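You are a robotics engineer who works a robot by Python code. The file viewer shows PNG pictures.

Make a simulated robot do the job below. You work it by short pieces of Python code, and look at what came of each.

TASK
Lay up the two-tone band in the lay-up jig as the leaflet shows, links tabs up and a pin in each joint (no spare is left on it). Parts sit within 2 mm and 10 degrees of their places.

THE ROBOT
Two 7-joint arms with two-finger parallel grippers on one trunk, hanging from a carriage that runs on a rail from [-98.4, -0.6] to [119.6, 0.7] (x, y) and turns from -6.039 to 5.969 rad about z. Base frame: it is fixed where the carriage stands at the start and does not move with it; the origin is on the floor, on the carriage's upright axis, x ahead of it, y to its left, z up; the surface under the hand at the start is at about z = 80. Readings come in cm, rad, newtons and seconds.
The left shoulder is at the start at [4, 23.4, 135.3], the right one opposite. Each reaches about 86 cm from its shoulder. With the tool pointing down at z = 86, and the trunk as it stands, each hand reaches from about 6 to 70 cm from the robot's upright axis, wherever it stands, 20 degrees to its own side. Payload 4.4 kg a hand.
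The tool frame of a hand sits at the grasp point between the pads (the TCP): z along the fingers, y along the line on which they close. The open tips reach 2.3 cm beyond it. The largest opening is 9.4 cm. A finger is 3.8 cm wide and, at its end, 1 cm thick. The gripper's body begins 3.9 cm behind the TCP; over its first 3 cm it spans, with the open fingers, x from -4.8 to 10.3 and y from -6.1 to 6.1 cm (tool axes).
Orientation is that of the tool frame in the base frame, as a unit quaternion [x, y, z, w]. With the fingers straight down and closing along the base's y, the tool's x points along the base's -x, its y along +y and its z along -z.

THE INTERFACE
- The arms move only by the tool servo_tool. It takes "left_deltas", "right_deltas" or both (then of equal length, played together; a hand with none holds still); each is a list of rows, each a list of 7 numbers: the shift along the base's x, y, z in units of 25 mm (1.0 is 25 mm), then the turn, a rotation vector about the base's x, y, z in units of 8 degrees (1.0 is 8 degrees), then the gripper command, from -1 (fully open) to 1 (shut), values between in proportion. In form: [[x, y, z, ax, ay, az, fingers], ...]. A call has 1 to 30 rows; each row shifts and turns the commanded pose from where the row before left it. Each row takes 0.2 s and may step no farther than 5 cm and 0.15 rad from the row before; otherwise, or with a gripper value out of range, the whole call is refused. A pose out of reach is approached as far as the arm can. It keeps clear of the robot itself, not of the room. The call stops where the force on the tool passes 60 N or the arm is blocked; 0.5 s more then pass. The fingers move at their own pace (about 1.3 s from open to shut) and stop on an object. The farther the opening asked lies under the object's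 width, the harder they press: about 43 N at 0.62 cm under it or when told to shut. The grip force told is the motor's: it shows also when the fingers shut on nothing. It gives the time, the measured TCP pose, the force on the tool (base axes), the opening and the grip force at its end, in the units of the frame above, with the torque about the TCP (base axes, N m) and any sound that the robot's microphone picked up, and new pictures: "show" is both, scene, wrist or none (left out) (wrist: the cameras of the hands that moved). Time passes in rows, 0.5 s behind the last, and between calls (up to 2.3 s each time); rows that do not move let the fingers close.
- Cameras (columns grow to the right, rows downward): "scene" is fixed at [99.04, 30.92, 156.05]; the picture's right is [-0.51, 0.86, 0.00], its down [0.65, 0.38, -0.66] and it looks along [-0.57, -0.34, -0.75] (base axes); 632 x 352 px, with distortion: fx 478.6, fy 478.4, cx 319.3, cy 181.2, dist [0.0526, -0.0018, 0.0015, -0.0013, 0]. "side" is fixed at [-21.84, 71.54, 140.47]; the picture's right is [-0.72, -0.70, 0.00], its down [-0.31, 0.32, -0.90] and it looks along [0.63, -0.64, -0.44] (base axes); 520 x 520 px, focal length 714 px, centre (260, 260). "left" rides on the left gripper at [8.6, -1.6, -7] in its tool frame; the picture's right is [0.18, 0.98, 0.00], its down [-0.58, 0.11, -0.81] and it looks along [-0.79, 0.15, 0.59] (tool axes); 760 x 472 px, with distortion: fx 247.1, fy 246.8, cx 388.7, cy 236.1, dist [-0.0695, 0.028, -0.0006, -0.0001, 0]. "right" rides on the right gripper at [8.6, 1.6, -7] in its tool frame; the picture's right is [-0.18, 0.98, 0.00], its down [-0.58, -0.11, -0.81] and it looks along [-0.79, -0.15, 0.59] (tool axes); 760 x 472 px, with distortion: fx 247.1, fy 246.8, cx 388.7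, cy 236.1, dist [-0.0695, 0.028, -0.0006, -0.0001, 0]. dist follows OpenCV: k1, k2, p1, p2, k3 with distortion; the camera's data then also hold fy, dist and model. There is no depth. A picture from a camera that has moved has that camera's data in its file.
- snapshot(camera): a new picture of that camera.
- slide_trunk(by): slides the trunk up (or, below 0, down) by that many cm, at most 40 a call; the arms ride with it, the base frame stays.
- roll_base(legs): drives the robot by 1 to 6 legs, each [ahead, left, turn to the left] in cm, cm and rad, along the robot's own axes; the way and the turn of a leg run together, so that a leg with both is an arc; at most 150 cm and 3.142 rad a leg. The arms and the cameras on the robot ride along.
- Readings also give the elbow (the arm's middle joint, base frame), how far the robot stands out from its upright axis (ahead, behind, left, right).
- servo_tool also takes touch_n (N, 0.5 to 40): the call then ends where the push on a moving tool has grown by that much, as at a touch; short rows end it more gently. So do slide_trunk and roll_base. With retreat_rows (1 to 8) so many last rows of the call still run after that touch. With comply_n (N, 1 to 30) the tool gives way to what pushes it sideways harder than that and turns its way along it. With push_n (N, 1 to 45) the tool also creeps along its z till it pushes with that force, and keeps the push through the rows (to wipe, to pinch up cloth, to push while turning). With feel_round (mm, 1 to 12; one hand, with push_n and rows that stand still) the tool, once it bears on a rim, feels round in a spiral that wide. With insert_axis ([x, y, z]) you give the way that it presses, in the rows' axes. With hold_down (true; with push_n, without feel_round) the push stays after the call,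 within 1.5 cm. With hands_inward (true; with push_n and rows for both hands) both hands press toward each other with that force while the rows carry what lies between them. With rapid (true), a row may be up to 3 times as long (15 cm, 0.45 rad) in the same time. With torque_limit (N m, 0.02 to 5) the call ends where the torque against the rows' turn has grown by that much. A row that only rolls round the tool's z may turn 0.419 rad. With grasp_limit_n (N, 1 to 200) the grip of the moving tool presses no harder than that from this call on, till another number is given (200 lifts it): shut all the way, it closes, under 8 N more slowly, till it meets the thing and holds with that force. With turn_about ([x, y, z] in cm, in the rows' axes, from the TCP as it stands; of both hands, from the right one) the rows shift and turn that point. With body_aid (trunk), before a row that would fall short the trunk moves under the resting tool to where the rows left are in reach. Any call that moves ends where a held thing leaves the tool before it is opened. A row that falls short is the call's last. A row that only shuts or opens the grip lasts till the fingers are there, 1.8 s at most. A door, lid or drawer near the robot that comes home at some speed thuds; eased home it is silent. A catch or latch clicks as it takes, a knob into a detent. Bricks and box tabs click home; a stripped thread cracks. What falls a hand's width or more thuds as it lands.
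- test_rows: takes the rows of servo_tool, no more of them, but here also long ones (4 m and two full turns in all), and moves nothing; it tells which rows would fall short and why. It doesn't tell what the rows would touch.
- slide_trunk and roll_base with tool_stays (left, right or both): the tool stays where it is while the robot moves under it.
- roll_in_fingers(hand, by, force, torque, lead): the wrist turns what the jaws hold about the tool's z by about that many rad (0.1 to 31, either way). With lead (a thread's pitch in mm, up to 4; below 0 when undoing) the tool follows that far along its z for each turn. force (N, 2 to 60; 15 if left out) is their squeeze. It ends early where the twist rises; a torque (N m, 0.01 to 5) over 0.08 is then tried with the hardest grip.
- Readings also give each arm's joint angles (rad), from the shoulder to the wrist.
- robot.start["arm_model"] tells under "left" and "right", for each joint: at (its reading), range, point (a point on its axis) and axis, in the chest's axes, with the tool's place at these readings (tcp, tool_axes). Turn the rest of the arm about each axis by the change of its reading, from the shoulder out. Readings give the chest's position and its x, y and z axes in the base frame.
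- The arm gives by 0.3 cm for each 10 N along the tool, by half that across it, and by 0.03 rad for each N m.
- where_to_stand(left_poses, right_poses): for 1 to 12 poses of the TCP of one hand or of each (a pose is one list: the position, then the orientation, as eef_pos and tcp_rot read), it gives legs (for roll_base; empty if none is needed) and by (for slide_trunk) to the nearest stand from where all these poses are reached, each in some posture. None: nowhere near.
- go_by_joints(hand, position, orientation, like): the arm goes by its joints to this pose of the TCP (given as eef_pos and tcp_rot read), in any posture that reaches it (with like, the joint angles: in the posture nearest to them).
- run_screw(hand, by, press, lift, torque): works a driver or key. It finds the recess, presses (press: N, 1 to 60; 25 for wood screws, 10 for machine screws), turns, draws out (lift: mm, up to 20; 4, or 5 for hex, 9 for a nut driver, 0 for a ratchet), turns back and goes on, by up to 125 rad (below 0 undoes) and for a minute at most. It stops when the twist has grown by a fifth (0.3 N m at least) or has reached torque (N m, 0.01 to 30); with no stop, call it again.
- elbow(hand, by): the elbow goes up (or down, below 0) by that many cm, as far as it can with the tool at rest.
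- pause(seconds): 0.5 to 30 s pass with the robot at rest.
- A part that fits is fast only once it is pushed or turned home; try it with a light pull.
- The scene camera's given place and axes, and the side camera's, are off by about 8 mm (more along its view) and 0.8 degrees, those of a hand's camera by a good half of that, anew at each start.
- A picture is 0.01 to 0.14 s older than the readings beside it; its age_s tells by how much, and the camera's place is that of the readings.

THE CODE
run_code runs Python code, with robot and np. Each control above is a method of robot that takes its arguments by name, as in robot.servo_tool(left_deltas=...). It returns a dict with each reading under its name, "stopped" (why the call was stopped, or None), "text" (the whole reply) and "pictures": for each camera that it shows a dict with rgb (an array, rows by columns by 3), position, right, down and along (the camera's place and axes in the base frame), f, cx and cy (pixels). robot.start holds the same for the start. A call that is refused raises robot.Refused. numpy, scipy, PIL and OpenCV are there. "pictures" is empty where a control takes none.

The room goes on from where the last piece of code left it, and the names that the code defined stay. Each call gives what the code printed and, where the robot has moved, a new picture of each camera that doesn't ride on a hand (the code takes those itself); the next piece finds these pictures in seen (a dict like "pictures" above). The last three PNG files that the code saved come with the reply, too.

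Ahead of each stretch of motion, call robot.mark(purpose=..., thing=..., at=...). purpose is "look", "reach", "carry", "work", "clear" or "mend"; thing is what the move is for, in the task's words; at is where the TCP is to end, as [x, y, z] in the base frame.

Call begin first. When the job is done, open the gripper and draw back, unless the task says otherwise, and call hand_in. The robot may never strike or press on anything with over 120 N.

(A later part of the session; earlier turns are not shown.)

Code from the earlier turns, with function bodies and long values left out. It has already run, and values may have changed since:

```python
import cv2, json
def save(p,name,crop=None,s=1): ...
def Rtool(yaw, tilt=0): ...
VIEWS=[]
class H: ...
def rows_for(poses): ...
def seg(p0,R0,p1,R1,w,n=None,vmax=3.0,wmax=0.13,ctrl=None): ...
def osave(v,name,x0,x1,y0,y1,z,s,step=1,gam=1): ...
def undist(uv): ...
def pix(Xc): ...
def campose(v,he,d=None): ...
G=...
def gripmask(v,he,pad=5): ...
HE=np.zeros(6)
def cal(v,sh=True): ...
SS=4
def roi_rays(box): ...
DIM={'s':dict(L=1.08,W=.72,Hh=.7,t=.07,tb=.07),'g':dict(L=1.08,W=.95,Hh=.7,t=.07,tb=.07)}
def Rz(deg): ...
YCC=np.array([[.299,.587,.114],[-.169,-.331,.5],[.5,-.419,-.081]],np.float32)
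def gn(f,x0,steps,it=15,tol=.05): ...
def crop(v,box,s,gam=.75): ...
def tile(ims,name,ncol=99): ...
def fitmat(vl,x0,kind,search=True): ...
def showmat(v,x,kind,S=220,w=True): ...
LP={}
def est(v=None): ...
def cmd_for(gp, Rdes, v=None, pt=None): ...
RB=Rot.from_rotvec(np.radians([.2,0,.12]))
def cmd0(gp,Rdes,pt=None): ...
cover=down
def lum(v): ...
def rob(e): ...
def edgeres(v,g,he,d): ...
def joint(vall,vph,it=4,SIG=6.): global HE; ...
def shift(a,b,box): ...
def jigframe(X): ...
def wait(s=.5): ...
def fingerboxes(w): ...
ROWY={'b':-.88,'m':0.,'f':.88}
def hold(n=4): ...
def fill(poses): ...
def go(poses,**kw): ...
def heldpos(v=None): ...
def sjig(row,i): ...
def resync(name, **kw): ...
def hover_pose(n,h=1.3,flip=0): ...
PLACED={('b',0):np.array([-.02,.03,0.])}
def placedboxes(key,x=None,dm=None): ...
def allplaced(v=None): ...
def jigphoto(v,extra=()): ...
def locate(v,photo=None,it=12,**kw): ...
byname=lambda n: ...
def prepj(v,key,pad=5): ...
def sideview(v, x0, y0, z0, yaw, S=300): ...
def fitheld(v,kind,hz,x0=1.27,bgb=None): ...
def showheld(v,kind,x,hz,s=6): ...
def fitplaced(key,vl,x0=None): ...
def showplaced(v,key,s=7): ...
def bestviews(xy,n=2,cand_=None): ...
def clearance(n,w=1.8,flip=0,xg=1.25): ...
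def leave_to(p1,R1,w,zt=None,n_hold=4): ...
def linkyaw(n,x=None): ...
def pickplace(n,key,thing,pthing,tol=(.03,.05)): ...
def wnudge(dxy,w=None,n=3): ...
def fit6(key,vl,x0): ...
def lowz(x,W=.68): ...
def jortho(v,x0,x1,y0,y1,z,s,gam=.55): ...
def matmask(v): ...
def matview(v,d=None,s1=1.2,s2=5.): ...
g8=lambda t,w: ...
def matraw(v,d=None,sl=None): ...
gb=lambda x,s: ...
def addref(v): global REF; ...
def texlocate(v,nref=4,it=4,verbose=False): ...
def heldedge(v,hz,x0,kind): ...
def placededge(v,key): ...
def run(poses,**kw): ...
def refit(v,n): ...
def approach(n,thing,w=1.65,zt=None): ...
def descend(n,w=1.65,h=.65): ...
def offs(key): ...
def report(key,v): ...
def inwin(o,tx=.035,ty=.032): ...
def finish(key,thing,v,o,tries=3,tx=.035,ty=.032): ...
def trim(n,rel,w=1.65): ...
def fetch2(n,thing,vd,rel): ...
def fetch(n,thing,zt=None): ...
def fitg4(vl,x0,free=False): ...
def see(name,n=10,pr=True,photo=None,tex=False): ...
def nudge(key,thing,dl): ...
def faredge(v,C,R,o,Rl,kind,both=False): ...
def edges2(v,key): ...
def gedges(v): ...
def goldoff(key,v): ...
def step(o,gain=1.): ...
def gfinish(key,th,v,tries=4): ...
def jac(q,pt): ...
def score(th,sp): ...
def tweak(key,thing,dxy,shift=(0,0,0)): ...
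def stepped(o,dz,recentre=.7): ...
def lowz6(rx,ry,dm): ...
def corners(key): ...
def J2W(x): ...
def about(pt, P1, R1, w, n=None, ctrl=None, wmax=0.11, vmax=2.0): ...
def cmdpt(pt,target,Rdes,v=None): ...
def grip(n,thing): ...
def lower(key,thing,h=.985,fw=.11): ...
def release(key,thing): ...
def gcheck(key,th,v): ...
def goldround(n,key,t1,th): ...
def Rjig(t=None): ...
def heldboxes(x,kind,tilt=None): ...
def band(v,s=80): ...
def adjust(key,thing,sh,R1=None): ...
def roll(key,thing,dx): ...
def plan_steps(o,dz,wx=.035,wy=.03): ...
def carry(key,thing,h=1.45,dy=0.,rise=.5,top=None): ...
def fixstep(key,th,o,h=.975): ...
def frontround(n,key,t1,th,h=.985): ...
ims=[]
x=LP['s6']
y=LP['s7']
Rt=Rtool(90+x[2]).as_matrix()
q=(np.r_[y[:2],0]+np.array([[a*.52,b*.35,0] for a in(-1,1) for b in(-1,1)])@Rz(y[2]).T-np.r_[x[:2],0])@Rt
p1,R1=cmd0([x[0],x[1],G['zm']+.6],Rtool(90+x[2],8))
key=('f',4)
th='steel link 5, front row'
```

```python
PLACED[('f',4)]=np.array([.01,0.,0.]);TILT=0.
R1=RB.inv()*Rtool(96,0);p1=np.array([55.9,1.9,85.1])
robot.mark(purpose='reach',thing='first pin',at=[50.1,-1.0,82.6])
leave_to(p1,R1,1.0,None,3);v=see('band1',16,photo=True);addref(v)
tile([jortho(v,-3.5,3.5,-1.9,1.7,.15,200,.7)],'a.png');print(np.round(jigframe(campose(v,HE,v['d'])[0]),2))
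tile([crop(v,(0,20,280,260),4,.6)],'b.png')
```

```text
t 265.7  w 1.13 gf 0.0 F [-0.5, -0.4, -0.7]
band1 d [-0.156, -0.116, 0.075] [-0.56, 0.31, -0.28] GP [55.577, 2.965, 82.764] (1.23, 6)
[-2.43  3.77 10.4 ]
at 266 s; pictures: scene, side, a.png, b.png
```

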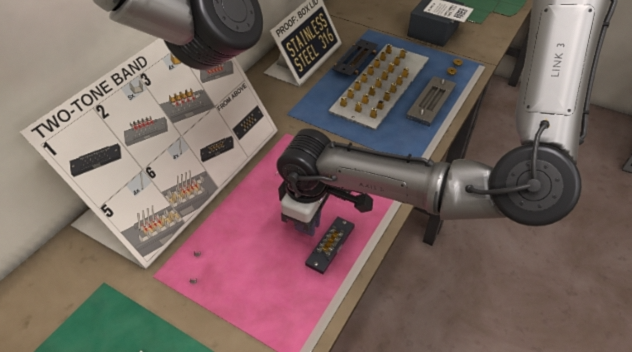

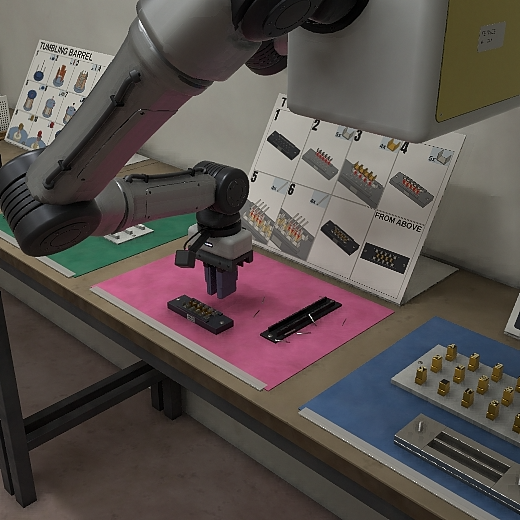

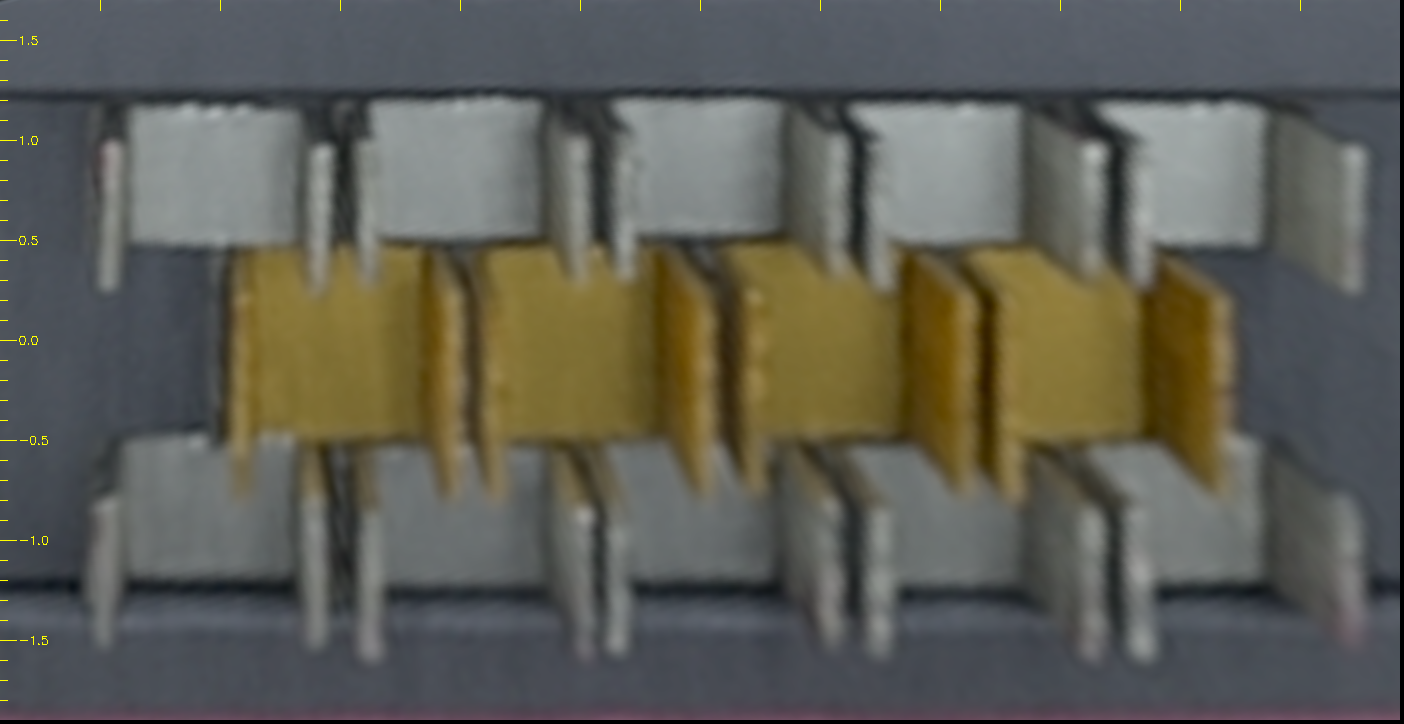

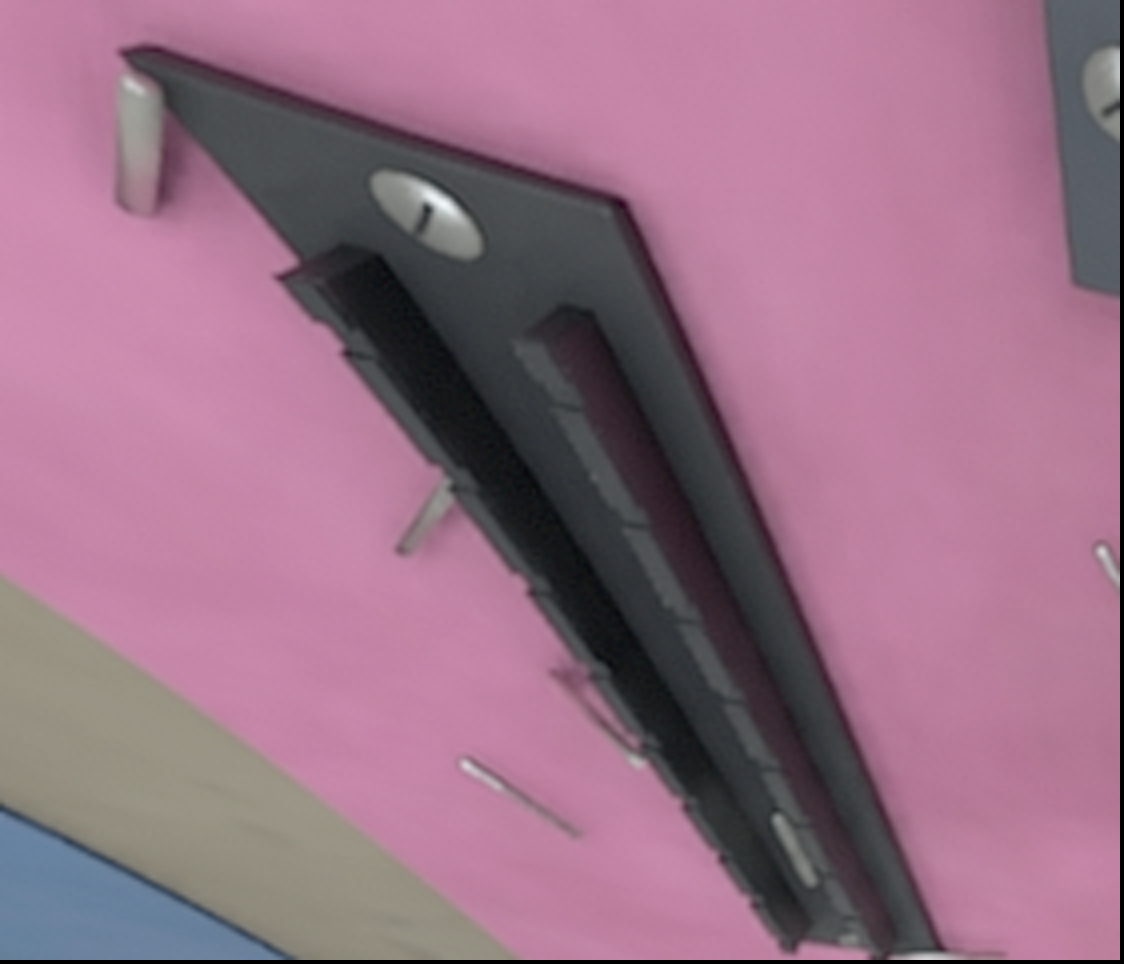

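```python
import inspect
v=byname('band1');save(cal(v),'a.png',s=2)
osave(cal(byname('h1')),'b.png',35,56,-15,7,80.2,50,gam=.7)
osave(cal(v),'c.png',35,56,-15,7,80.2,50,gam=.7)
```

```text
at 266 s; pictures: a.png, b.png, c.png
```

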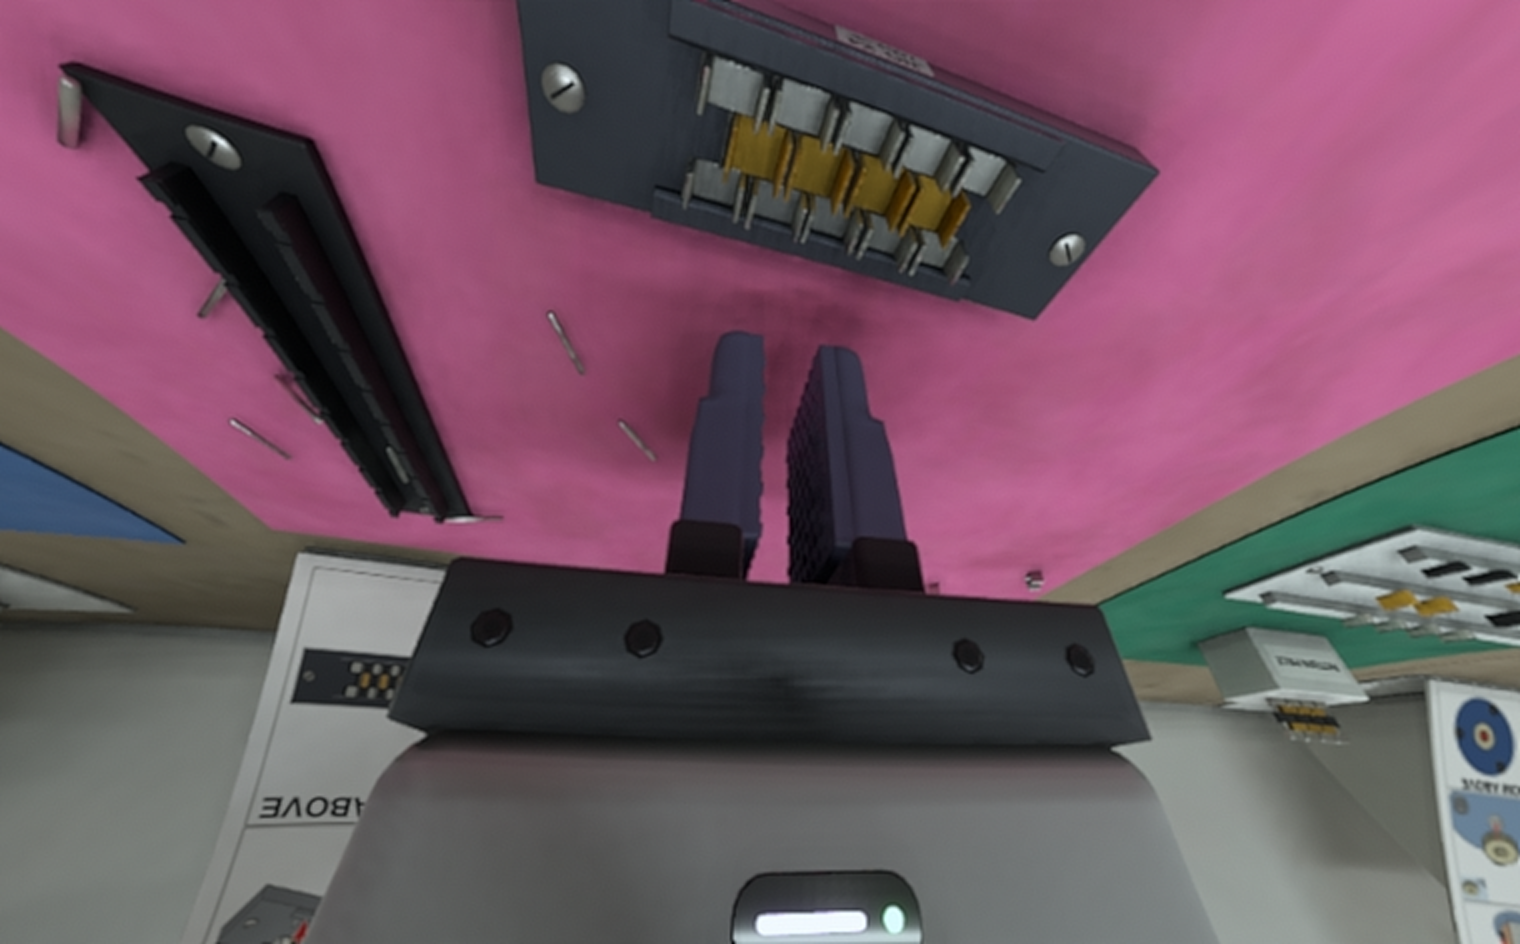

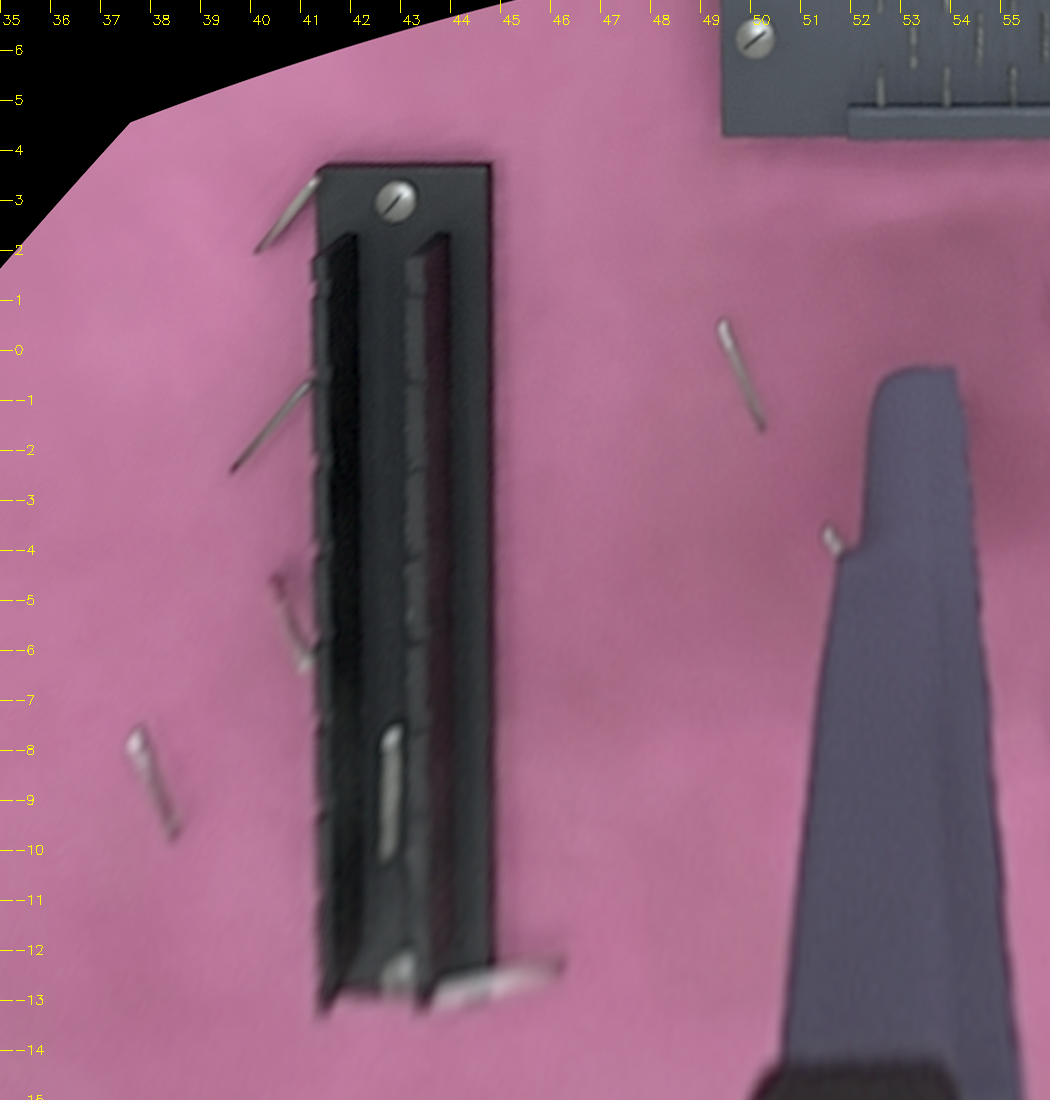

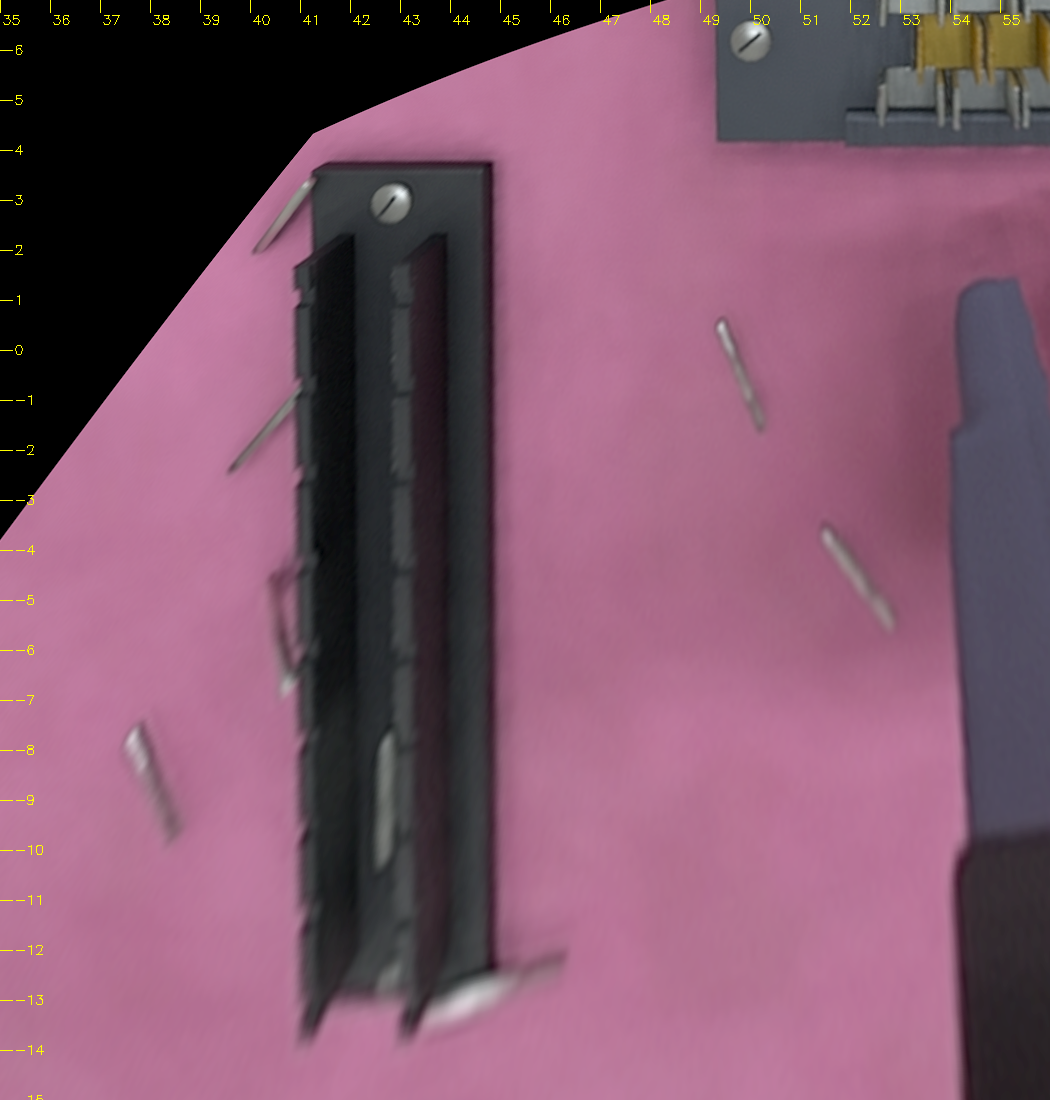

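```python
print(DIM,ROWY,H.w,H.st['left_width'])
print([(v['name'],v['w']) for v in VIEWS if 'shut' in v['name'] or 'down' in v['name']][:40])
print({k:np.round(x,3).tolist() for k,x in PLACED.items()})
v=byname('band1')
tile([jortho(v,-3.3,3.3,-1.6,1.6,.85,220)],'a.png')
tile([crop(byname('s6_shut'),(300,100,470,260),6),crop(v,(320,140,470,300),6)],'b.png')
print(H.st['text'])
```

```text
{'s': {'L': 1.04, 'W': 0.68, 'Hh': 0.86, 't': 0.09, 'tb': 0.15}, 'g': {'L': 1.04, 'W': 0.88, 'Hh': 0.86, 't': 0.09, 'tb': 0.15}} {'b': -0.88, 'm': 0.0, 'f': 0.88} 1.0 1.13
[('s1_down', 1.89), ('s1_shut', 1.03), ('s2_down', 1.71), ('s2_shut', 1.05), ('s9_down', 1.62), ('s9_shut', 0.98), ('m_down', 1.61), ('m_shut', 0.92), ('s3_down', 1.63), ('s3_shut', 1.02), ('s4_down', 1.6), ('s4_down2', 1.6), ('s4_shut', 0.99), ('g4_down', 1.63), ('g4_shut', 0.96), ('g1_down', 1.65), ('g1_shut', 0.96), ('g3_down', 1.65), ('g3_shut', 1.05), ('m2_shut', 0.95), ('g3_down0', 1.66), ('g3_down', 1.66), ('g3_shut', 0.99), ('g2_down', 1.59), ('g2_shut', 1.02), ('s11_down', 1.59), ('s11_down2', 1.59), ('s11_shut', 0.97), ('s10_down', 1.67), ('s10_shut', 1.0), ('s8_down', 1.6), ('s8_shut', 0.98), ('s5_down', 1.67), ('s5_down2', 1.67), ('s5_shut', 1.01), ('s6_down', 1.66), ('s6_shut', 0.98)]
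{('b', 0): [-0.015, 0.115, 0.5], ('b', 1): [-0.01, 0.06, 1.0], ('b', 2): [-0.01, 0.09, 1.0], ('b', 3): [-0.046, 0.081, 0.991], ('b', 4): [-0.022, 0.122, 3.251], ('m', 0): [-0.03, 0.05, 0.5], ('m', 1): [-0.03, 0.04, 0.5], ('m', 2): [-0.02, 0.06, 0.0], ('m', 3): [-0.02, 0.05, 1.0], ('f', 0): [-0.02, 0.014, 0.0], ('f', 1): [-0.01, 0.045, 0.0], ('f', 2): [-0.01, 0.04, 0.0], ('f', 3): [0.0, 0.01, 0.0], ('f', 4): [0.01, 0.0, 0.0]}
t: 265.7
left_eef_pos: [55.63, 1.86, 85.08]
left_tcp_rot: [0.671, 0.741, -0.007, 0.003]
left_ft_force: [-0.5, -0.4, -0.7]
left_mean force: [0.06, 0.25, -0.15]
left_ft_torque: [-0.01, -0.02, 0.01]
left_width: 1.13
left_grasp_force: 0.0
left_joint angles: [0.754, 0.351, -1.614, 1.737, 0.759, -1.393, 0.003]
left_elbow: [50.75, 33.29, 108.78]
right_eef_pos: [84.34, -25.62, 132.27]
right_tcp_rot: [0.002, 0.956, 0.0, 0.294]
right_ft_force: [-0.5, -0.6, 0.3]
right_mean force: [-0.18, 0.12, 0.12]
right_ft_torque: [-0.04, 0.02, 0.02]
right_width: 9.4
right_grasp_force: 0.0
right_joint angles: [1.121, -0.414, 0.538, 1.717, -0.637, -1.946, -0.593]
right_elbow: [58.44, -9.66, 122.77]
left joints allow a turn about the tool's z of: [3.491, -4.014]
trunk travel left (down, up): [-49.1, 27.9]
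robot x, y, heading: [21.95, 0.22, -0.001]
stands out: [65.5, 9.4, 39.4, 32.0]
chest position: [21.77, 0.33, 135.37]
chest axes: [[1.0, -0.0015, 0.0], [0.0015, 1.0, 0.0], [0.0, 0.0, 1.0]]
at 266 s; pictures: a.png, b.png
```

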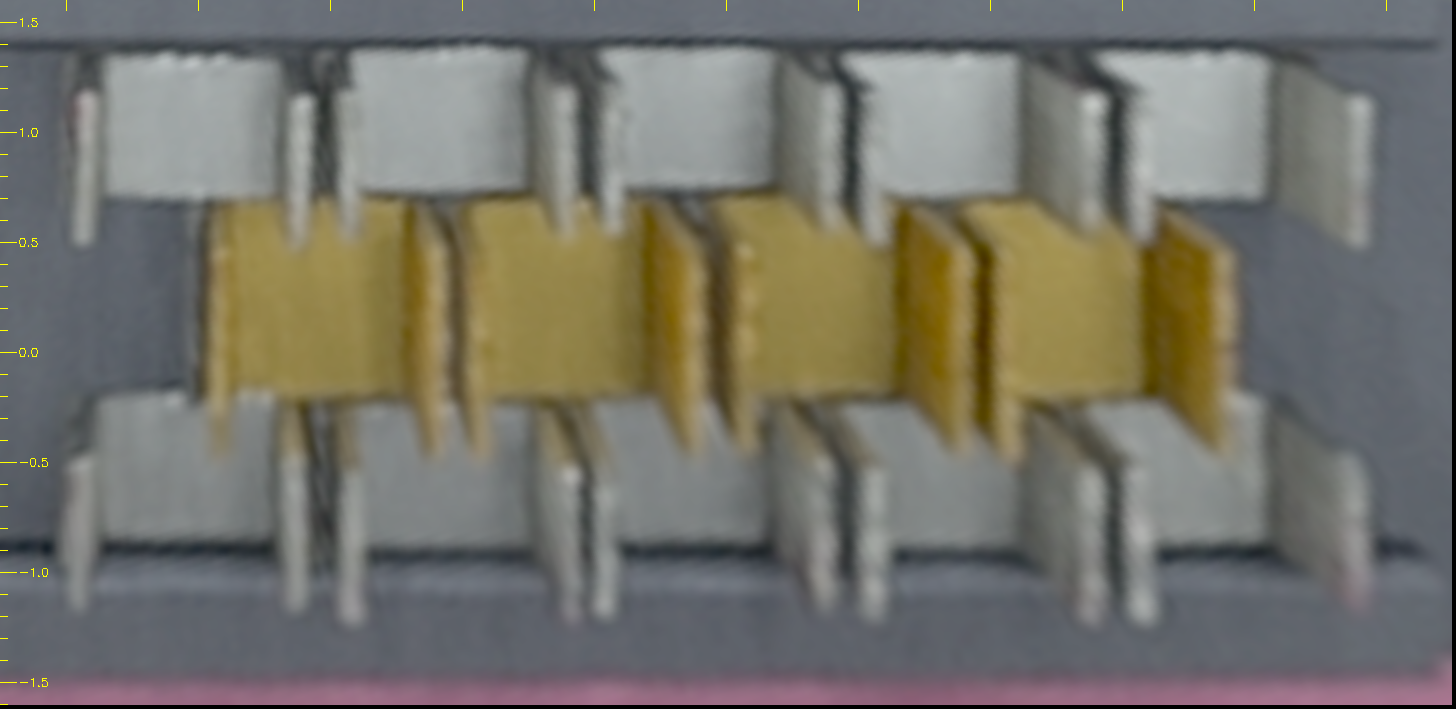

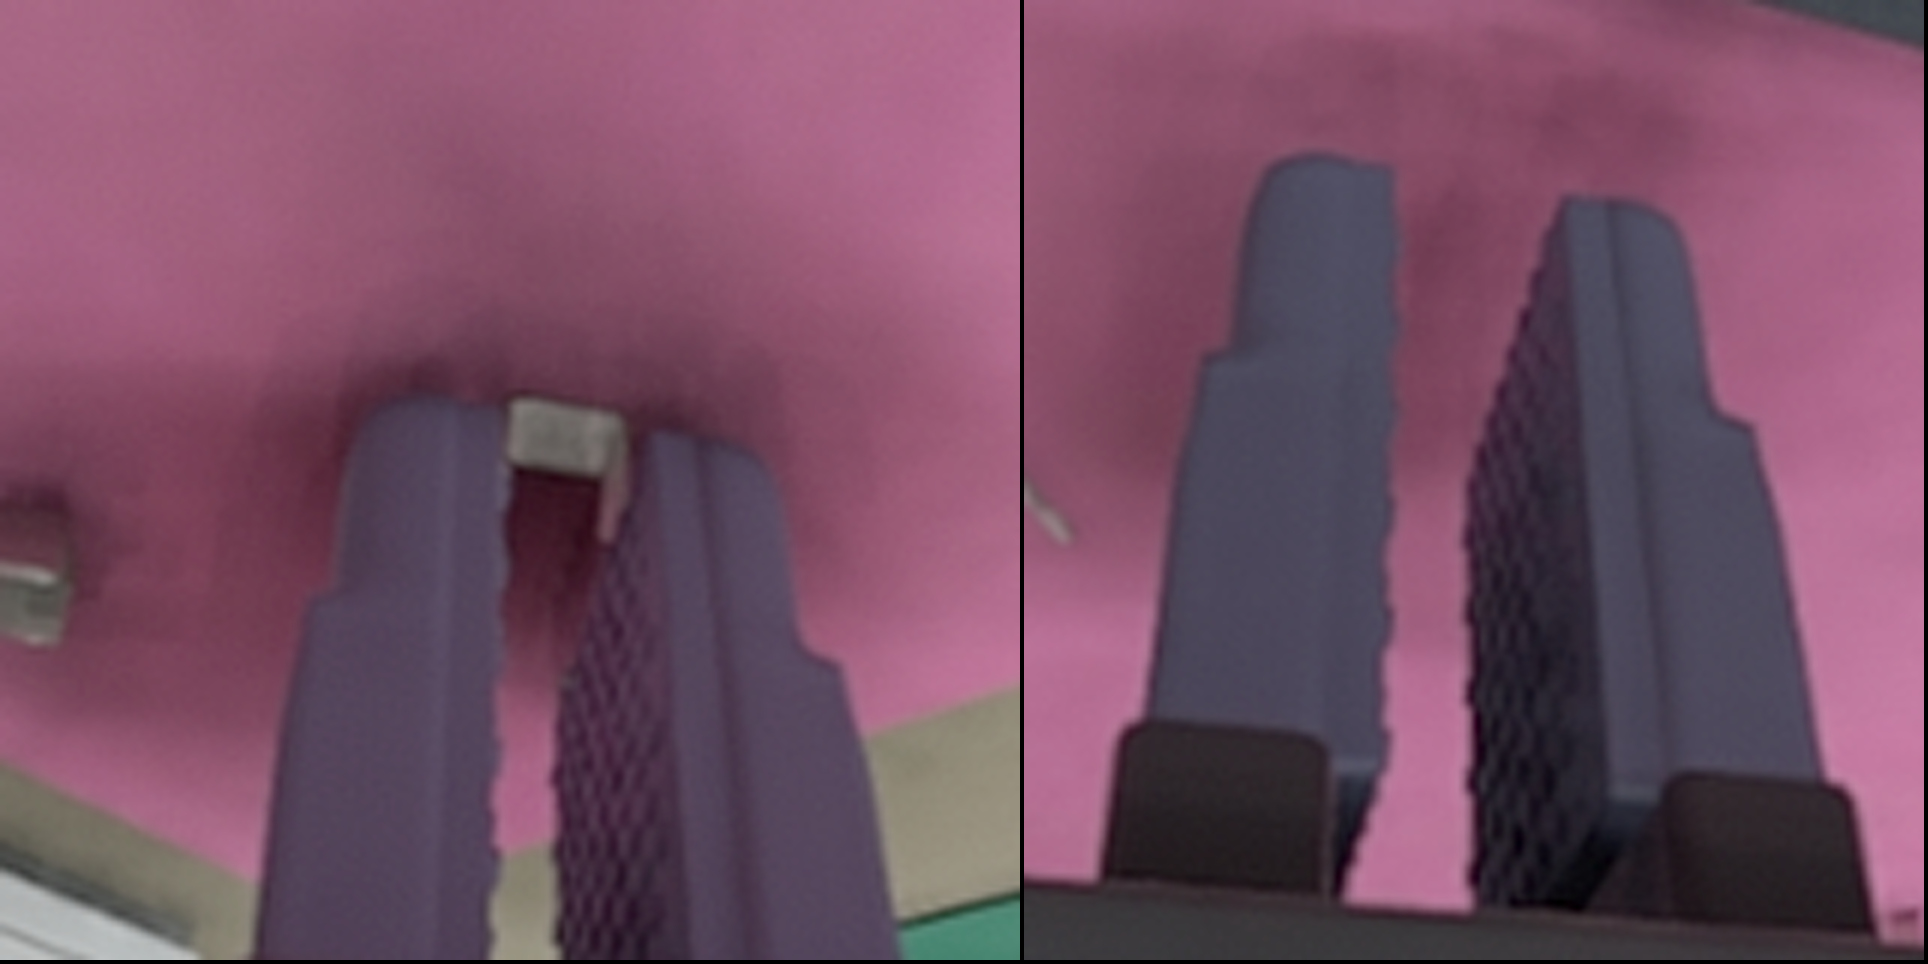

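```python
JX=[2.07,1.47,.875,.265,-.33,-.93,-1.515,-2.125]
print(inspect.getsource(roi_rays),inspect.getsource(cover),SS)
def raygrid(box):
    k=('rg',)+tuple(box)
    if k not in _RG:
        u,v_=np.meshgrid(np.arange(box[0],box[2],.5)-.25,np.arange(box[1],box[3],.5)-.25);n=np.c_[undist(np.c_[u.ravel(),v_.ravel()]),np.ones(u.size)]
        _RG[k]=(n/np.linalg.norm(n,axis=1,keepdims=True)).reshape(u.shape+(3,))
    return _RG[k]
_RG={}
def pincov(box,C,R,A,B,r):
    d=raygrid(box)@R;L=np.linalg.norm(B-A);u=(B-A)/L;w=A-C
    du=d@u;dw=d@w;s=np.clip((du*dw-u@w)/(1-du**2+1e-9),r*.6,L-r*.6);P=w+s[...,None]*u;t=(P*d).sum(-1);dist=np.linalg.norm(P-t[...,None]*d,axis=-1)
    px=t/247*d.dot(R[2])**1.5*.6
    return np.clip(.5+(r-dist)/px,0,1).astype(np.float32),(s/L).astype(np.float32)
def dn(a,s=.7): return cv2.resize(cv2.GaussianBlur(a,(0,0),2*s),None,fx=.5,fy=.5,interpolation=cv2.INTER_AREA)
def pinbox(v,A,B,pad=6):
    C,R=campose(v,HE,v['d']);uv=pix((np.array([A,B])-C)@R.T)
    return (int(uv[:,0].min())-pad,int(uv[:,1].min())-pad,int(uv[:,0].max())+pad+2,int(uv[:,1].max())+pad+2)
def pinres(v,box,A,B,r,wt):
    c,s=pincov(box,*campose(v,HE,v['d']),A,B,r);im=v['fl'][box[1]:box[3],box[0]:box[2]].astype(np.float32)@YCC.T;h,w=im.shape[:2]
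    yy,xx=np.meshgrid(np.linspace(-1,1,h),np.linspace(-1,1,w),indexing='ij');out=[]
    for ch,sg in(((0,),.7),((1,2),1.05)):
        bg=1-dn(c,sg);Bs=[bg,bg*xx,bg*yy,bg*xx*xx,bg*yy*yy,bg*xx*yy]+[dn(c*np.clip(1-np.abs(s*3-k),0,1),sg) for k in range(4)]
        M=np.stack([b.ravel() for b in Bs],1).astype(float);y=im[...,ch].reshape(h*w,-1);W=wt.ravel()[:,None]
        co=np.linalg.solve((M*W).T@M+1e-4*np.eye(10),(M*W).T@y);out.append(((M@co-y)*np.sqrt(W)).ravel())
    return np.concatenate(out)
def pinwt(v,box,A,B):
    c,_=pincov(box,*campose(v,HE,v['d']),A,B,.1);m=cv2.dilate((dn(c)>.15).astype(np.uint8),cv2.getStructuringElement(cv2.MORPH_ELLIPSE,(9,9)))
    return m*(1.-gripmask(v,HE,1)[box[1]:box[3],box[0]:box[2]])+1e-4
def flatAB(x,r=.075):
    u=np.array([np.cos(np.radians(x[2])),np.sin(np.radians(x[2])),0]);c=np.array([x[0],x[1],G['zm']+r]);return c+u*x[3]/2,c-u*x[3]/2
def flatfit(vs,x0,it=2):
    x=np.array(x0,float)
    for _ in range(it):
        S=[(v,pinbox(v,*flatAB(x))) for v in vs];S=[(v,b,pinwt(v,b,*flatAB(x))) for v,b in S]
        x,rm=gn(lambda x:np.concatenate([pinres(v,b,*flatAB(x,x[4]),x[4],w) for v,b,w in S]),x,[.02,.02,.5,.03,.005])
    return x,rm
for n in ['band1','h1','f4_open','f0_hover','b0_hover3']:
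    v=byname(n)
    print(n,[np.round(flatfit([v],x0)[0],3).tolist() for x0 in ([49.9,-.5,110,2.4,.075],[52.2,-4.5,124,2.4,.075],[38.3,-8.6,108,2.4,.075])])
print([robot.snapshot(camera='left').get('left_width') for i in range(4)])
```

```text
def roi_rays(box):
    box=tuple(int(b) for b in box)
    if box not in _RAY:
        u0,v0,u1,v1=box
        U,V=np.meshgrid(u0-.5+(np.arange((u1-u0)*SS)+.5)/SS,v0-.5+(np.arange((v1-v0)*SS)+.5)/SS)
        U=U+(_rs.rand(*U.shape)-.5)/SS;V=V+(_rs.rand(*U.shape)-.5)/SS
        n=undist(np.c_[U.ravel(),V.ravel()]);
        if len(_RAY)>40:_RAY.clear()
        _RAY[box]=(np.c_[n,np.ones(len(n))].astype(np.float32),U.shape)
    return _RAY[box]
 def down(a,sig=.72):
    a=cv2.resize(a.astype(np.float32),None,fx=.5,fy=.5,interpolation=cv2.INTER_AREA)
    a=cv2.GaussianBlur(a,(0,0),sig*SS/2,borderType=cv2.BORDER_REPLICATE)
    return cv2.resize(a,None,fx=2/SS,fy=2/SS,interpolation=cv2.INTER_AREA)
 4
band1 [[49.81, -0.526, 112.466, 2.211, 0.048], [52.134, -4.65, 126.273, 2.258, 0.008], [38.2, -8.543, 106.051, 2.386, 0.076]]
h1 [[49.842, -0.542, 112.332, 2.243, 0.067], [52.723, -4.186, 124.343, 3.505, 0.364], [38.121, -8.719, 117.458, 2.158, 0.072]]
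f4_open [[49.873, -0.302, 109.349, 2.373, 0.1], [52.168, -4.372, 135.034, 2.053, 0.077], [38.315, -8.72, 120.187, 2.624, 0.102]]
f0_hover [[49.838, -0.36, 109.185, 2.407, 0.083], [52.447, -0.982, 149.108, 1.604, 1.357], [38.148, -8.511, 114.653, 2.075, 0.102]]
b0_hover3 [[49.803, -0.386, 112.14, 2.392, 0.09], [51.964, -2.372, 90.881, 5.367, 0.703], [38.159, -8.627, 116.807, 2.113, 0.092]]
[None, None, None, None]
at 266 s; pictures: none, as the robot has not moved
```

```python
PE=np.array([2.2,0,2.3])
def endof(c,yaw,L=2.36): return np.array([c[0]+L/2*np.cos(np.radians(yaw)),c[1]+L/2*np.sin(np.radians(yaw)),G['zm']])
def mf(): return np.array(H.st.get('left_mean force',H.st['left_ft_force']))
E=endof((49.83,-.45),111);Rd=Rtool(111)
p1,R1=cmd_for(E+[0,0,-.02],Rd,pt=PE);print(p1,H.p)
robot.mark(purpose='reach',thing='first pin',at=[float(a) for a in p1])
ps=seg(H.p,H.R,p1,R1,.9,n=11,ctrl=[np.r_[p1[:2],H.p[2]],p1+[0,0,1.0],p1+[0,0,.3]])
r=go(ps+hold(5));print(mf())
v=see('p1_down',tex=True);p,Rt=est(v);print('tips',[np.round(p+Rt@[x,0,2.3]-[0,0,G['zm']],3) for x in (1.79,0,-1.79)])
tile([crop(v,(300,100,470,260),6)],'a.png');save(cal(v),'b.png',s=2)
```

```text
[50.3814212  -1.2463544  82.44531721] [55.9  1.9 85.1]
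 t 269.0  w 1.0 gf 0.1 F [-0.4, 0.4, 1.7]
[-0.31  0.61  2.5 ]
p1_down d [-0.065, -0.136, 0.068] [-0.51, -0.16, -0.17] GP [49.851, -0.251, 80.113] None
tips [array([49.656,  0.253, -0.028]), array([50.301, -1.417, -0.027]), array([50.946, -3.087, -0.027])]
at 269 s; pictures: scene, side, a.png, b.png
```

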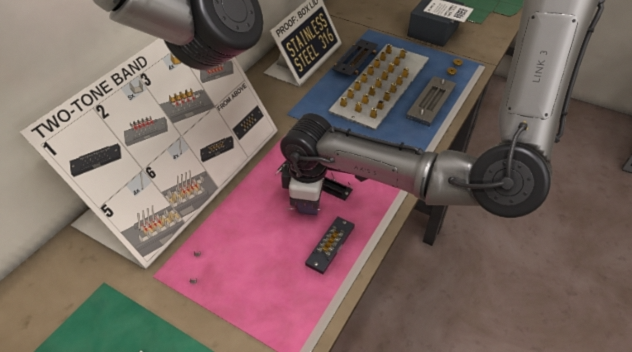

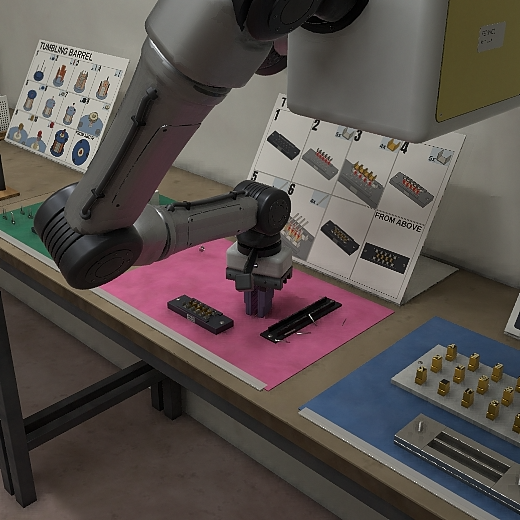

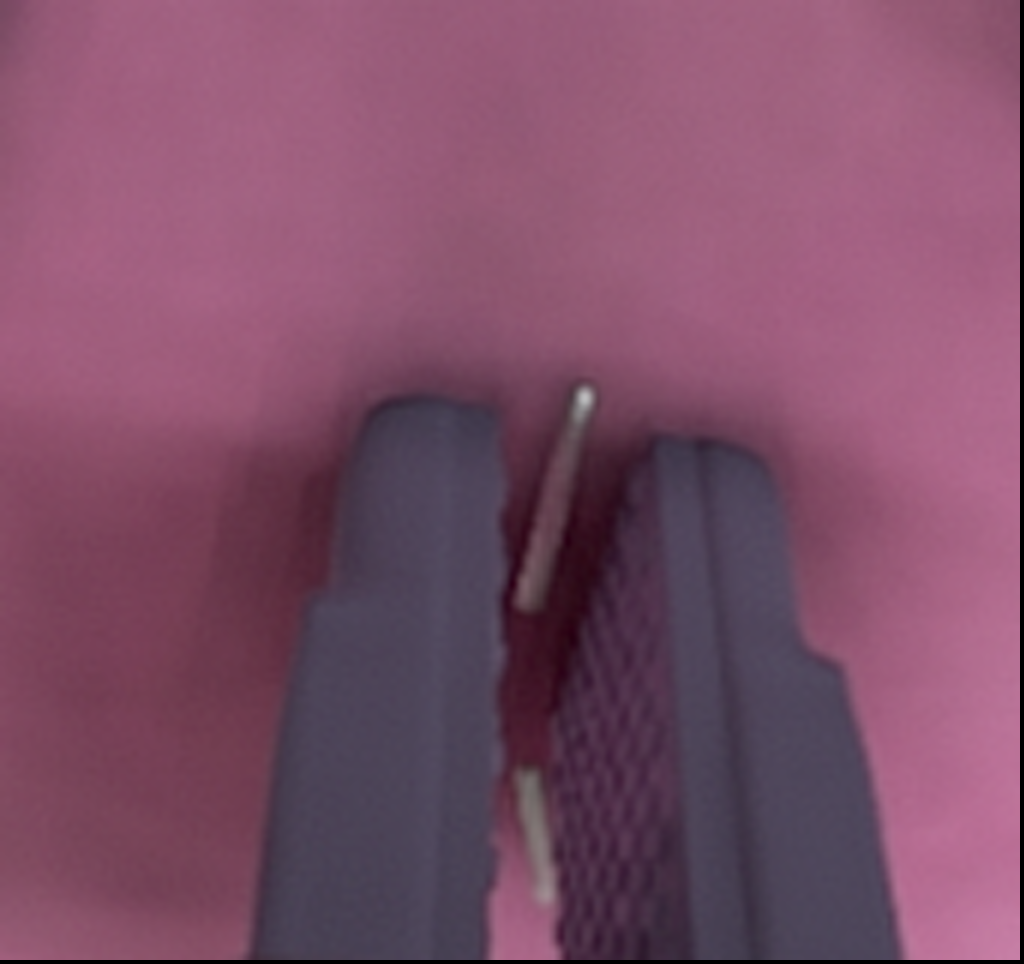

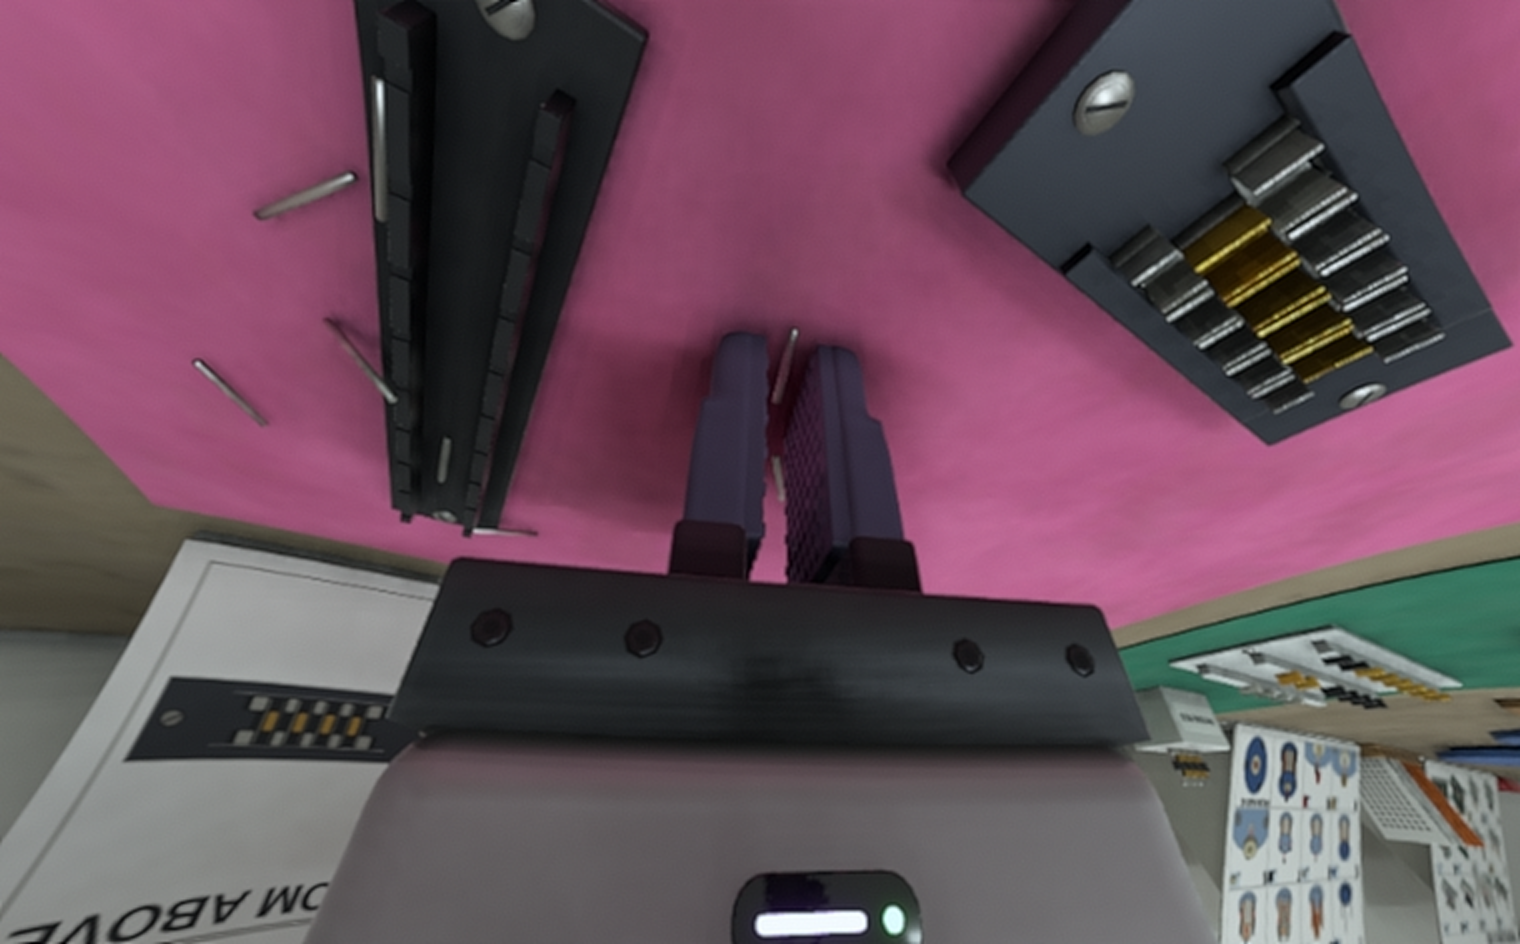

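```python
v=H.v;x,rm=flatfit([v],[49.83,-.45,111,2.36,.075]);print(np.round(x,3),rm)
def intool(X,v=None):
    p,Rt=est(v);return (np.array(X)-p)@Rt
print([np.round(intool(a),3) for a in flatAB(x,x[4])])
r=go([(None,None,.02)]+hold(5));print(mf())
v=see('p1_shut',tex=True)
tile([crop(byname('p1_down'),(350,140,440,230),8),crop(v,(350,140,440,230),8)],'a.png')
tile([crop(byname('p1_down'),(110,0,330,140),6,.6)],'b.png')
```

```text
[ 49.895  -0.419 110.197   2.194   0.081] 1.8595480833357825
[array([ 2.174, -0.001,  2.191]), array([-0.02 , -0.036,  2.192])]
 t 271.0  w 0.05 gf 26.7 F [-0.8, -0.5, 3.1]
[-0.62  0.13  2.76]
p1_shut d [-0.06, -0.15, 0.039] [-0.51, 0.0, -0.17] GP [49.849, -0.265, 80.085] None
at 271 s; pictures: scene, side, a.png, b.png
```

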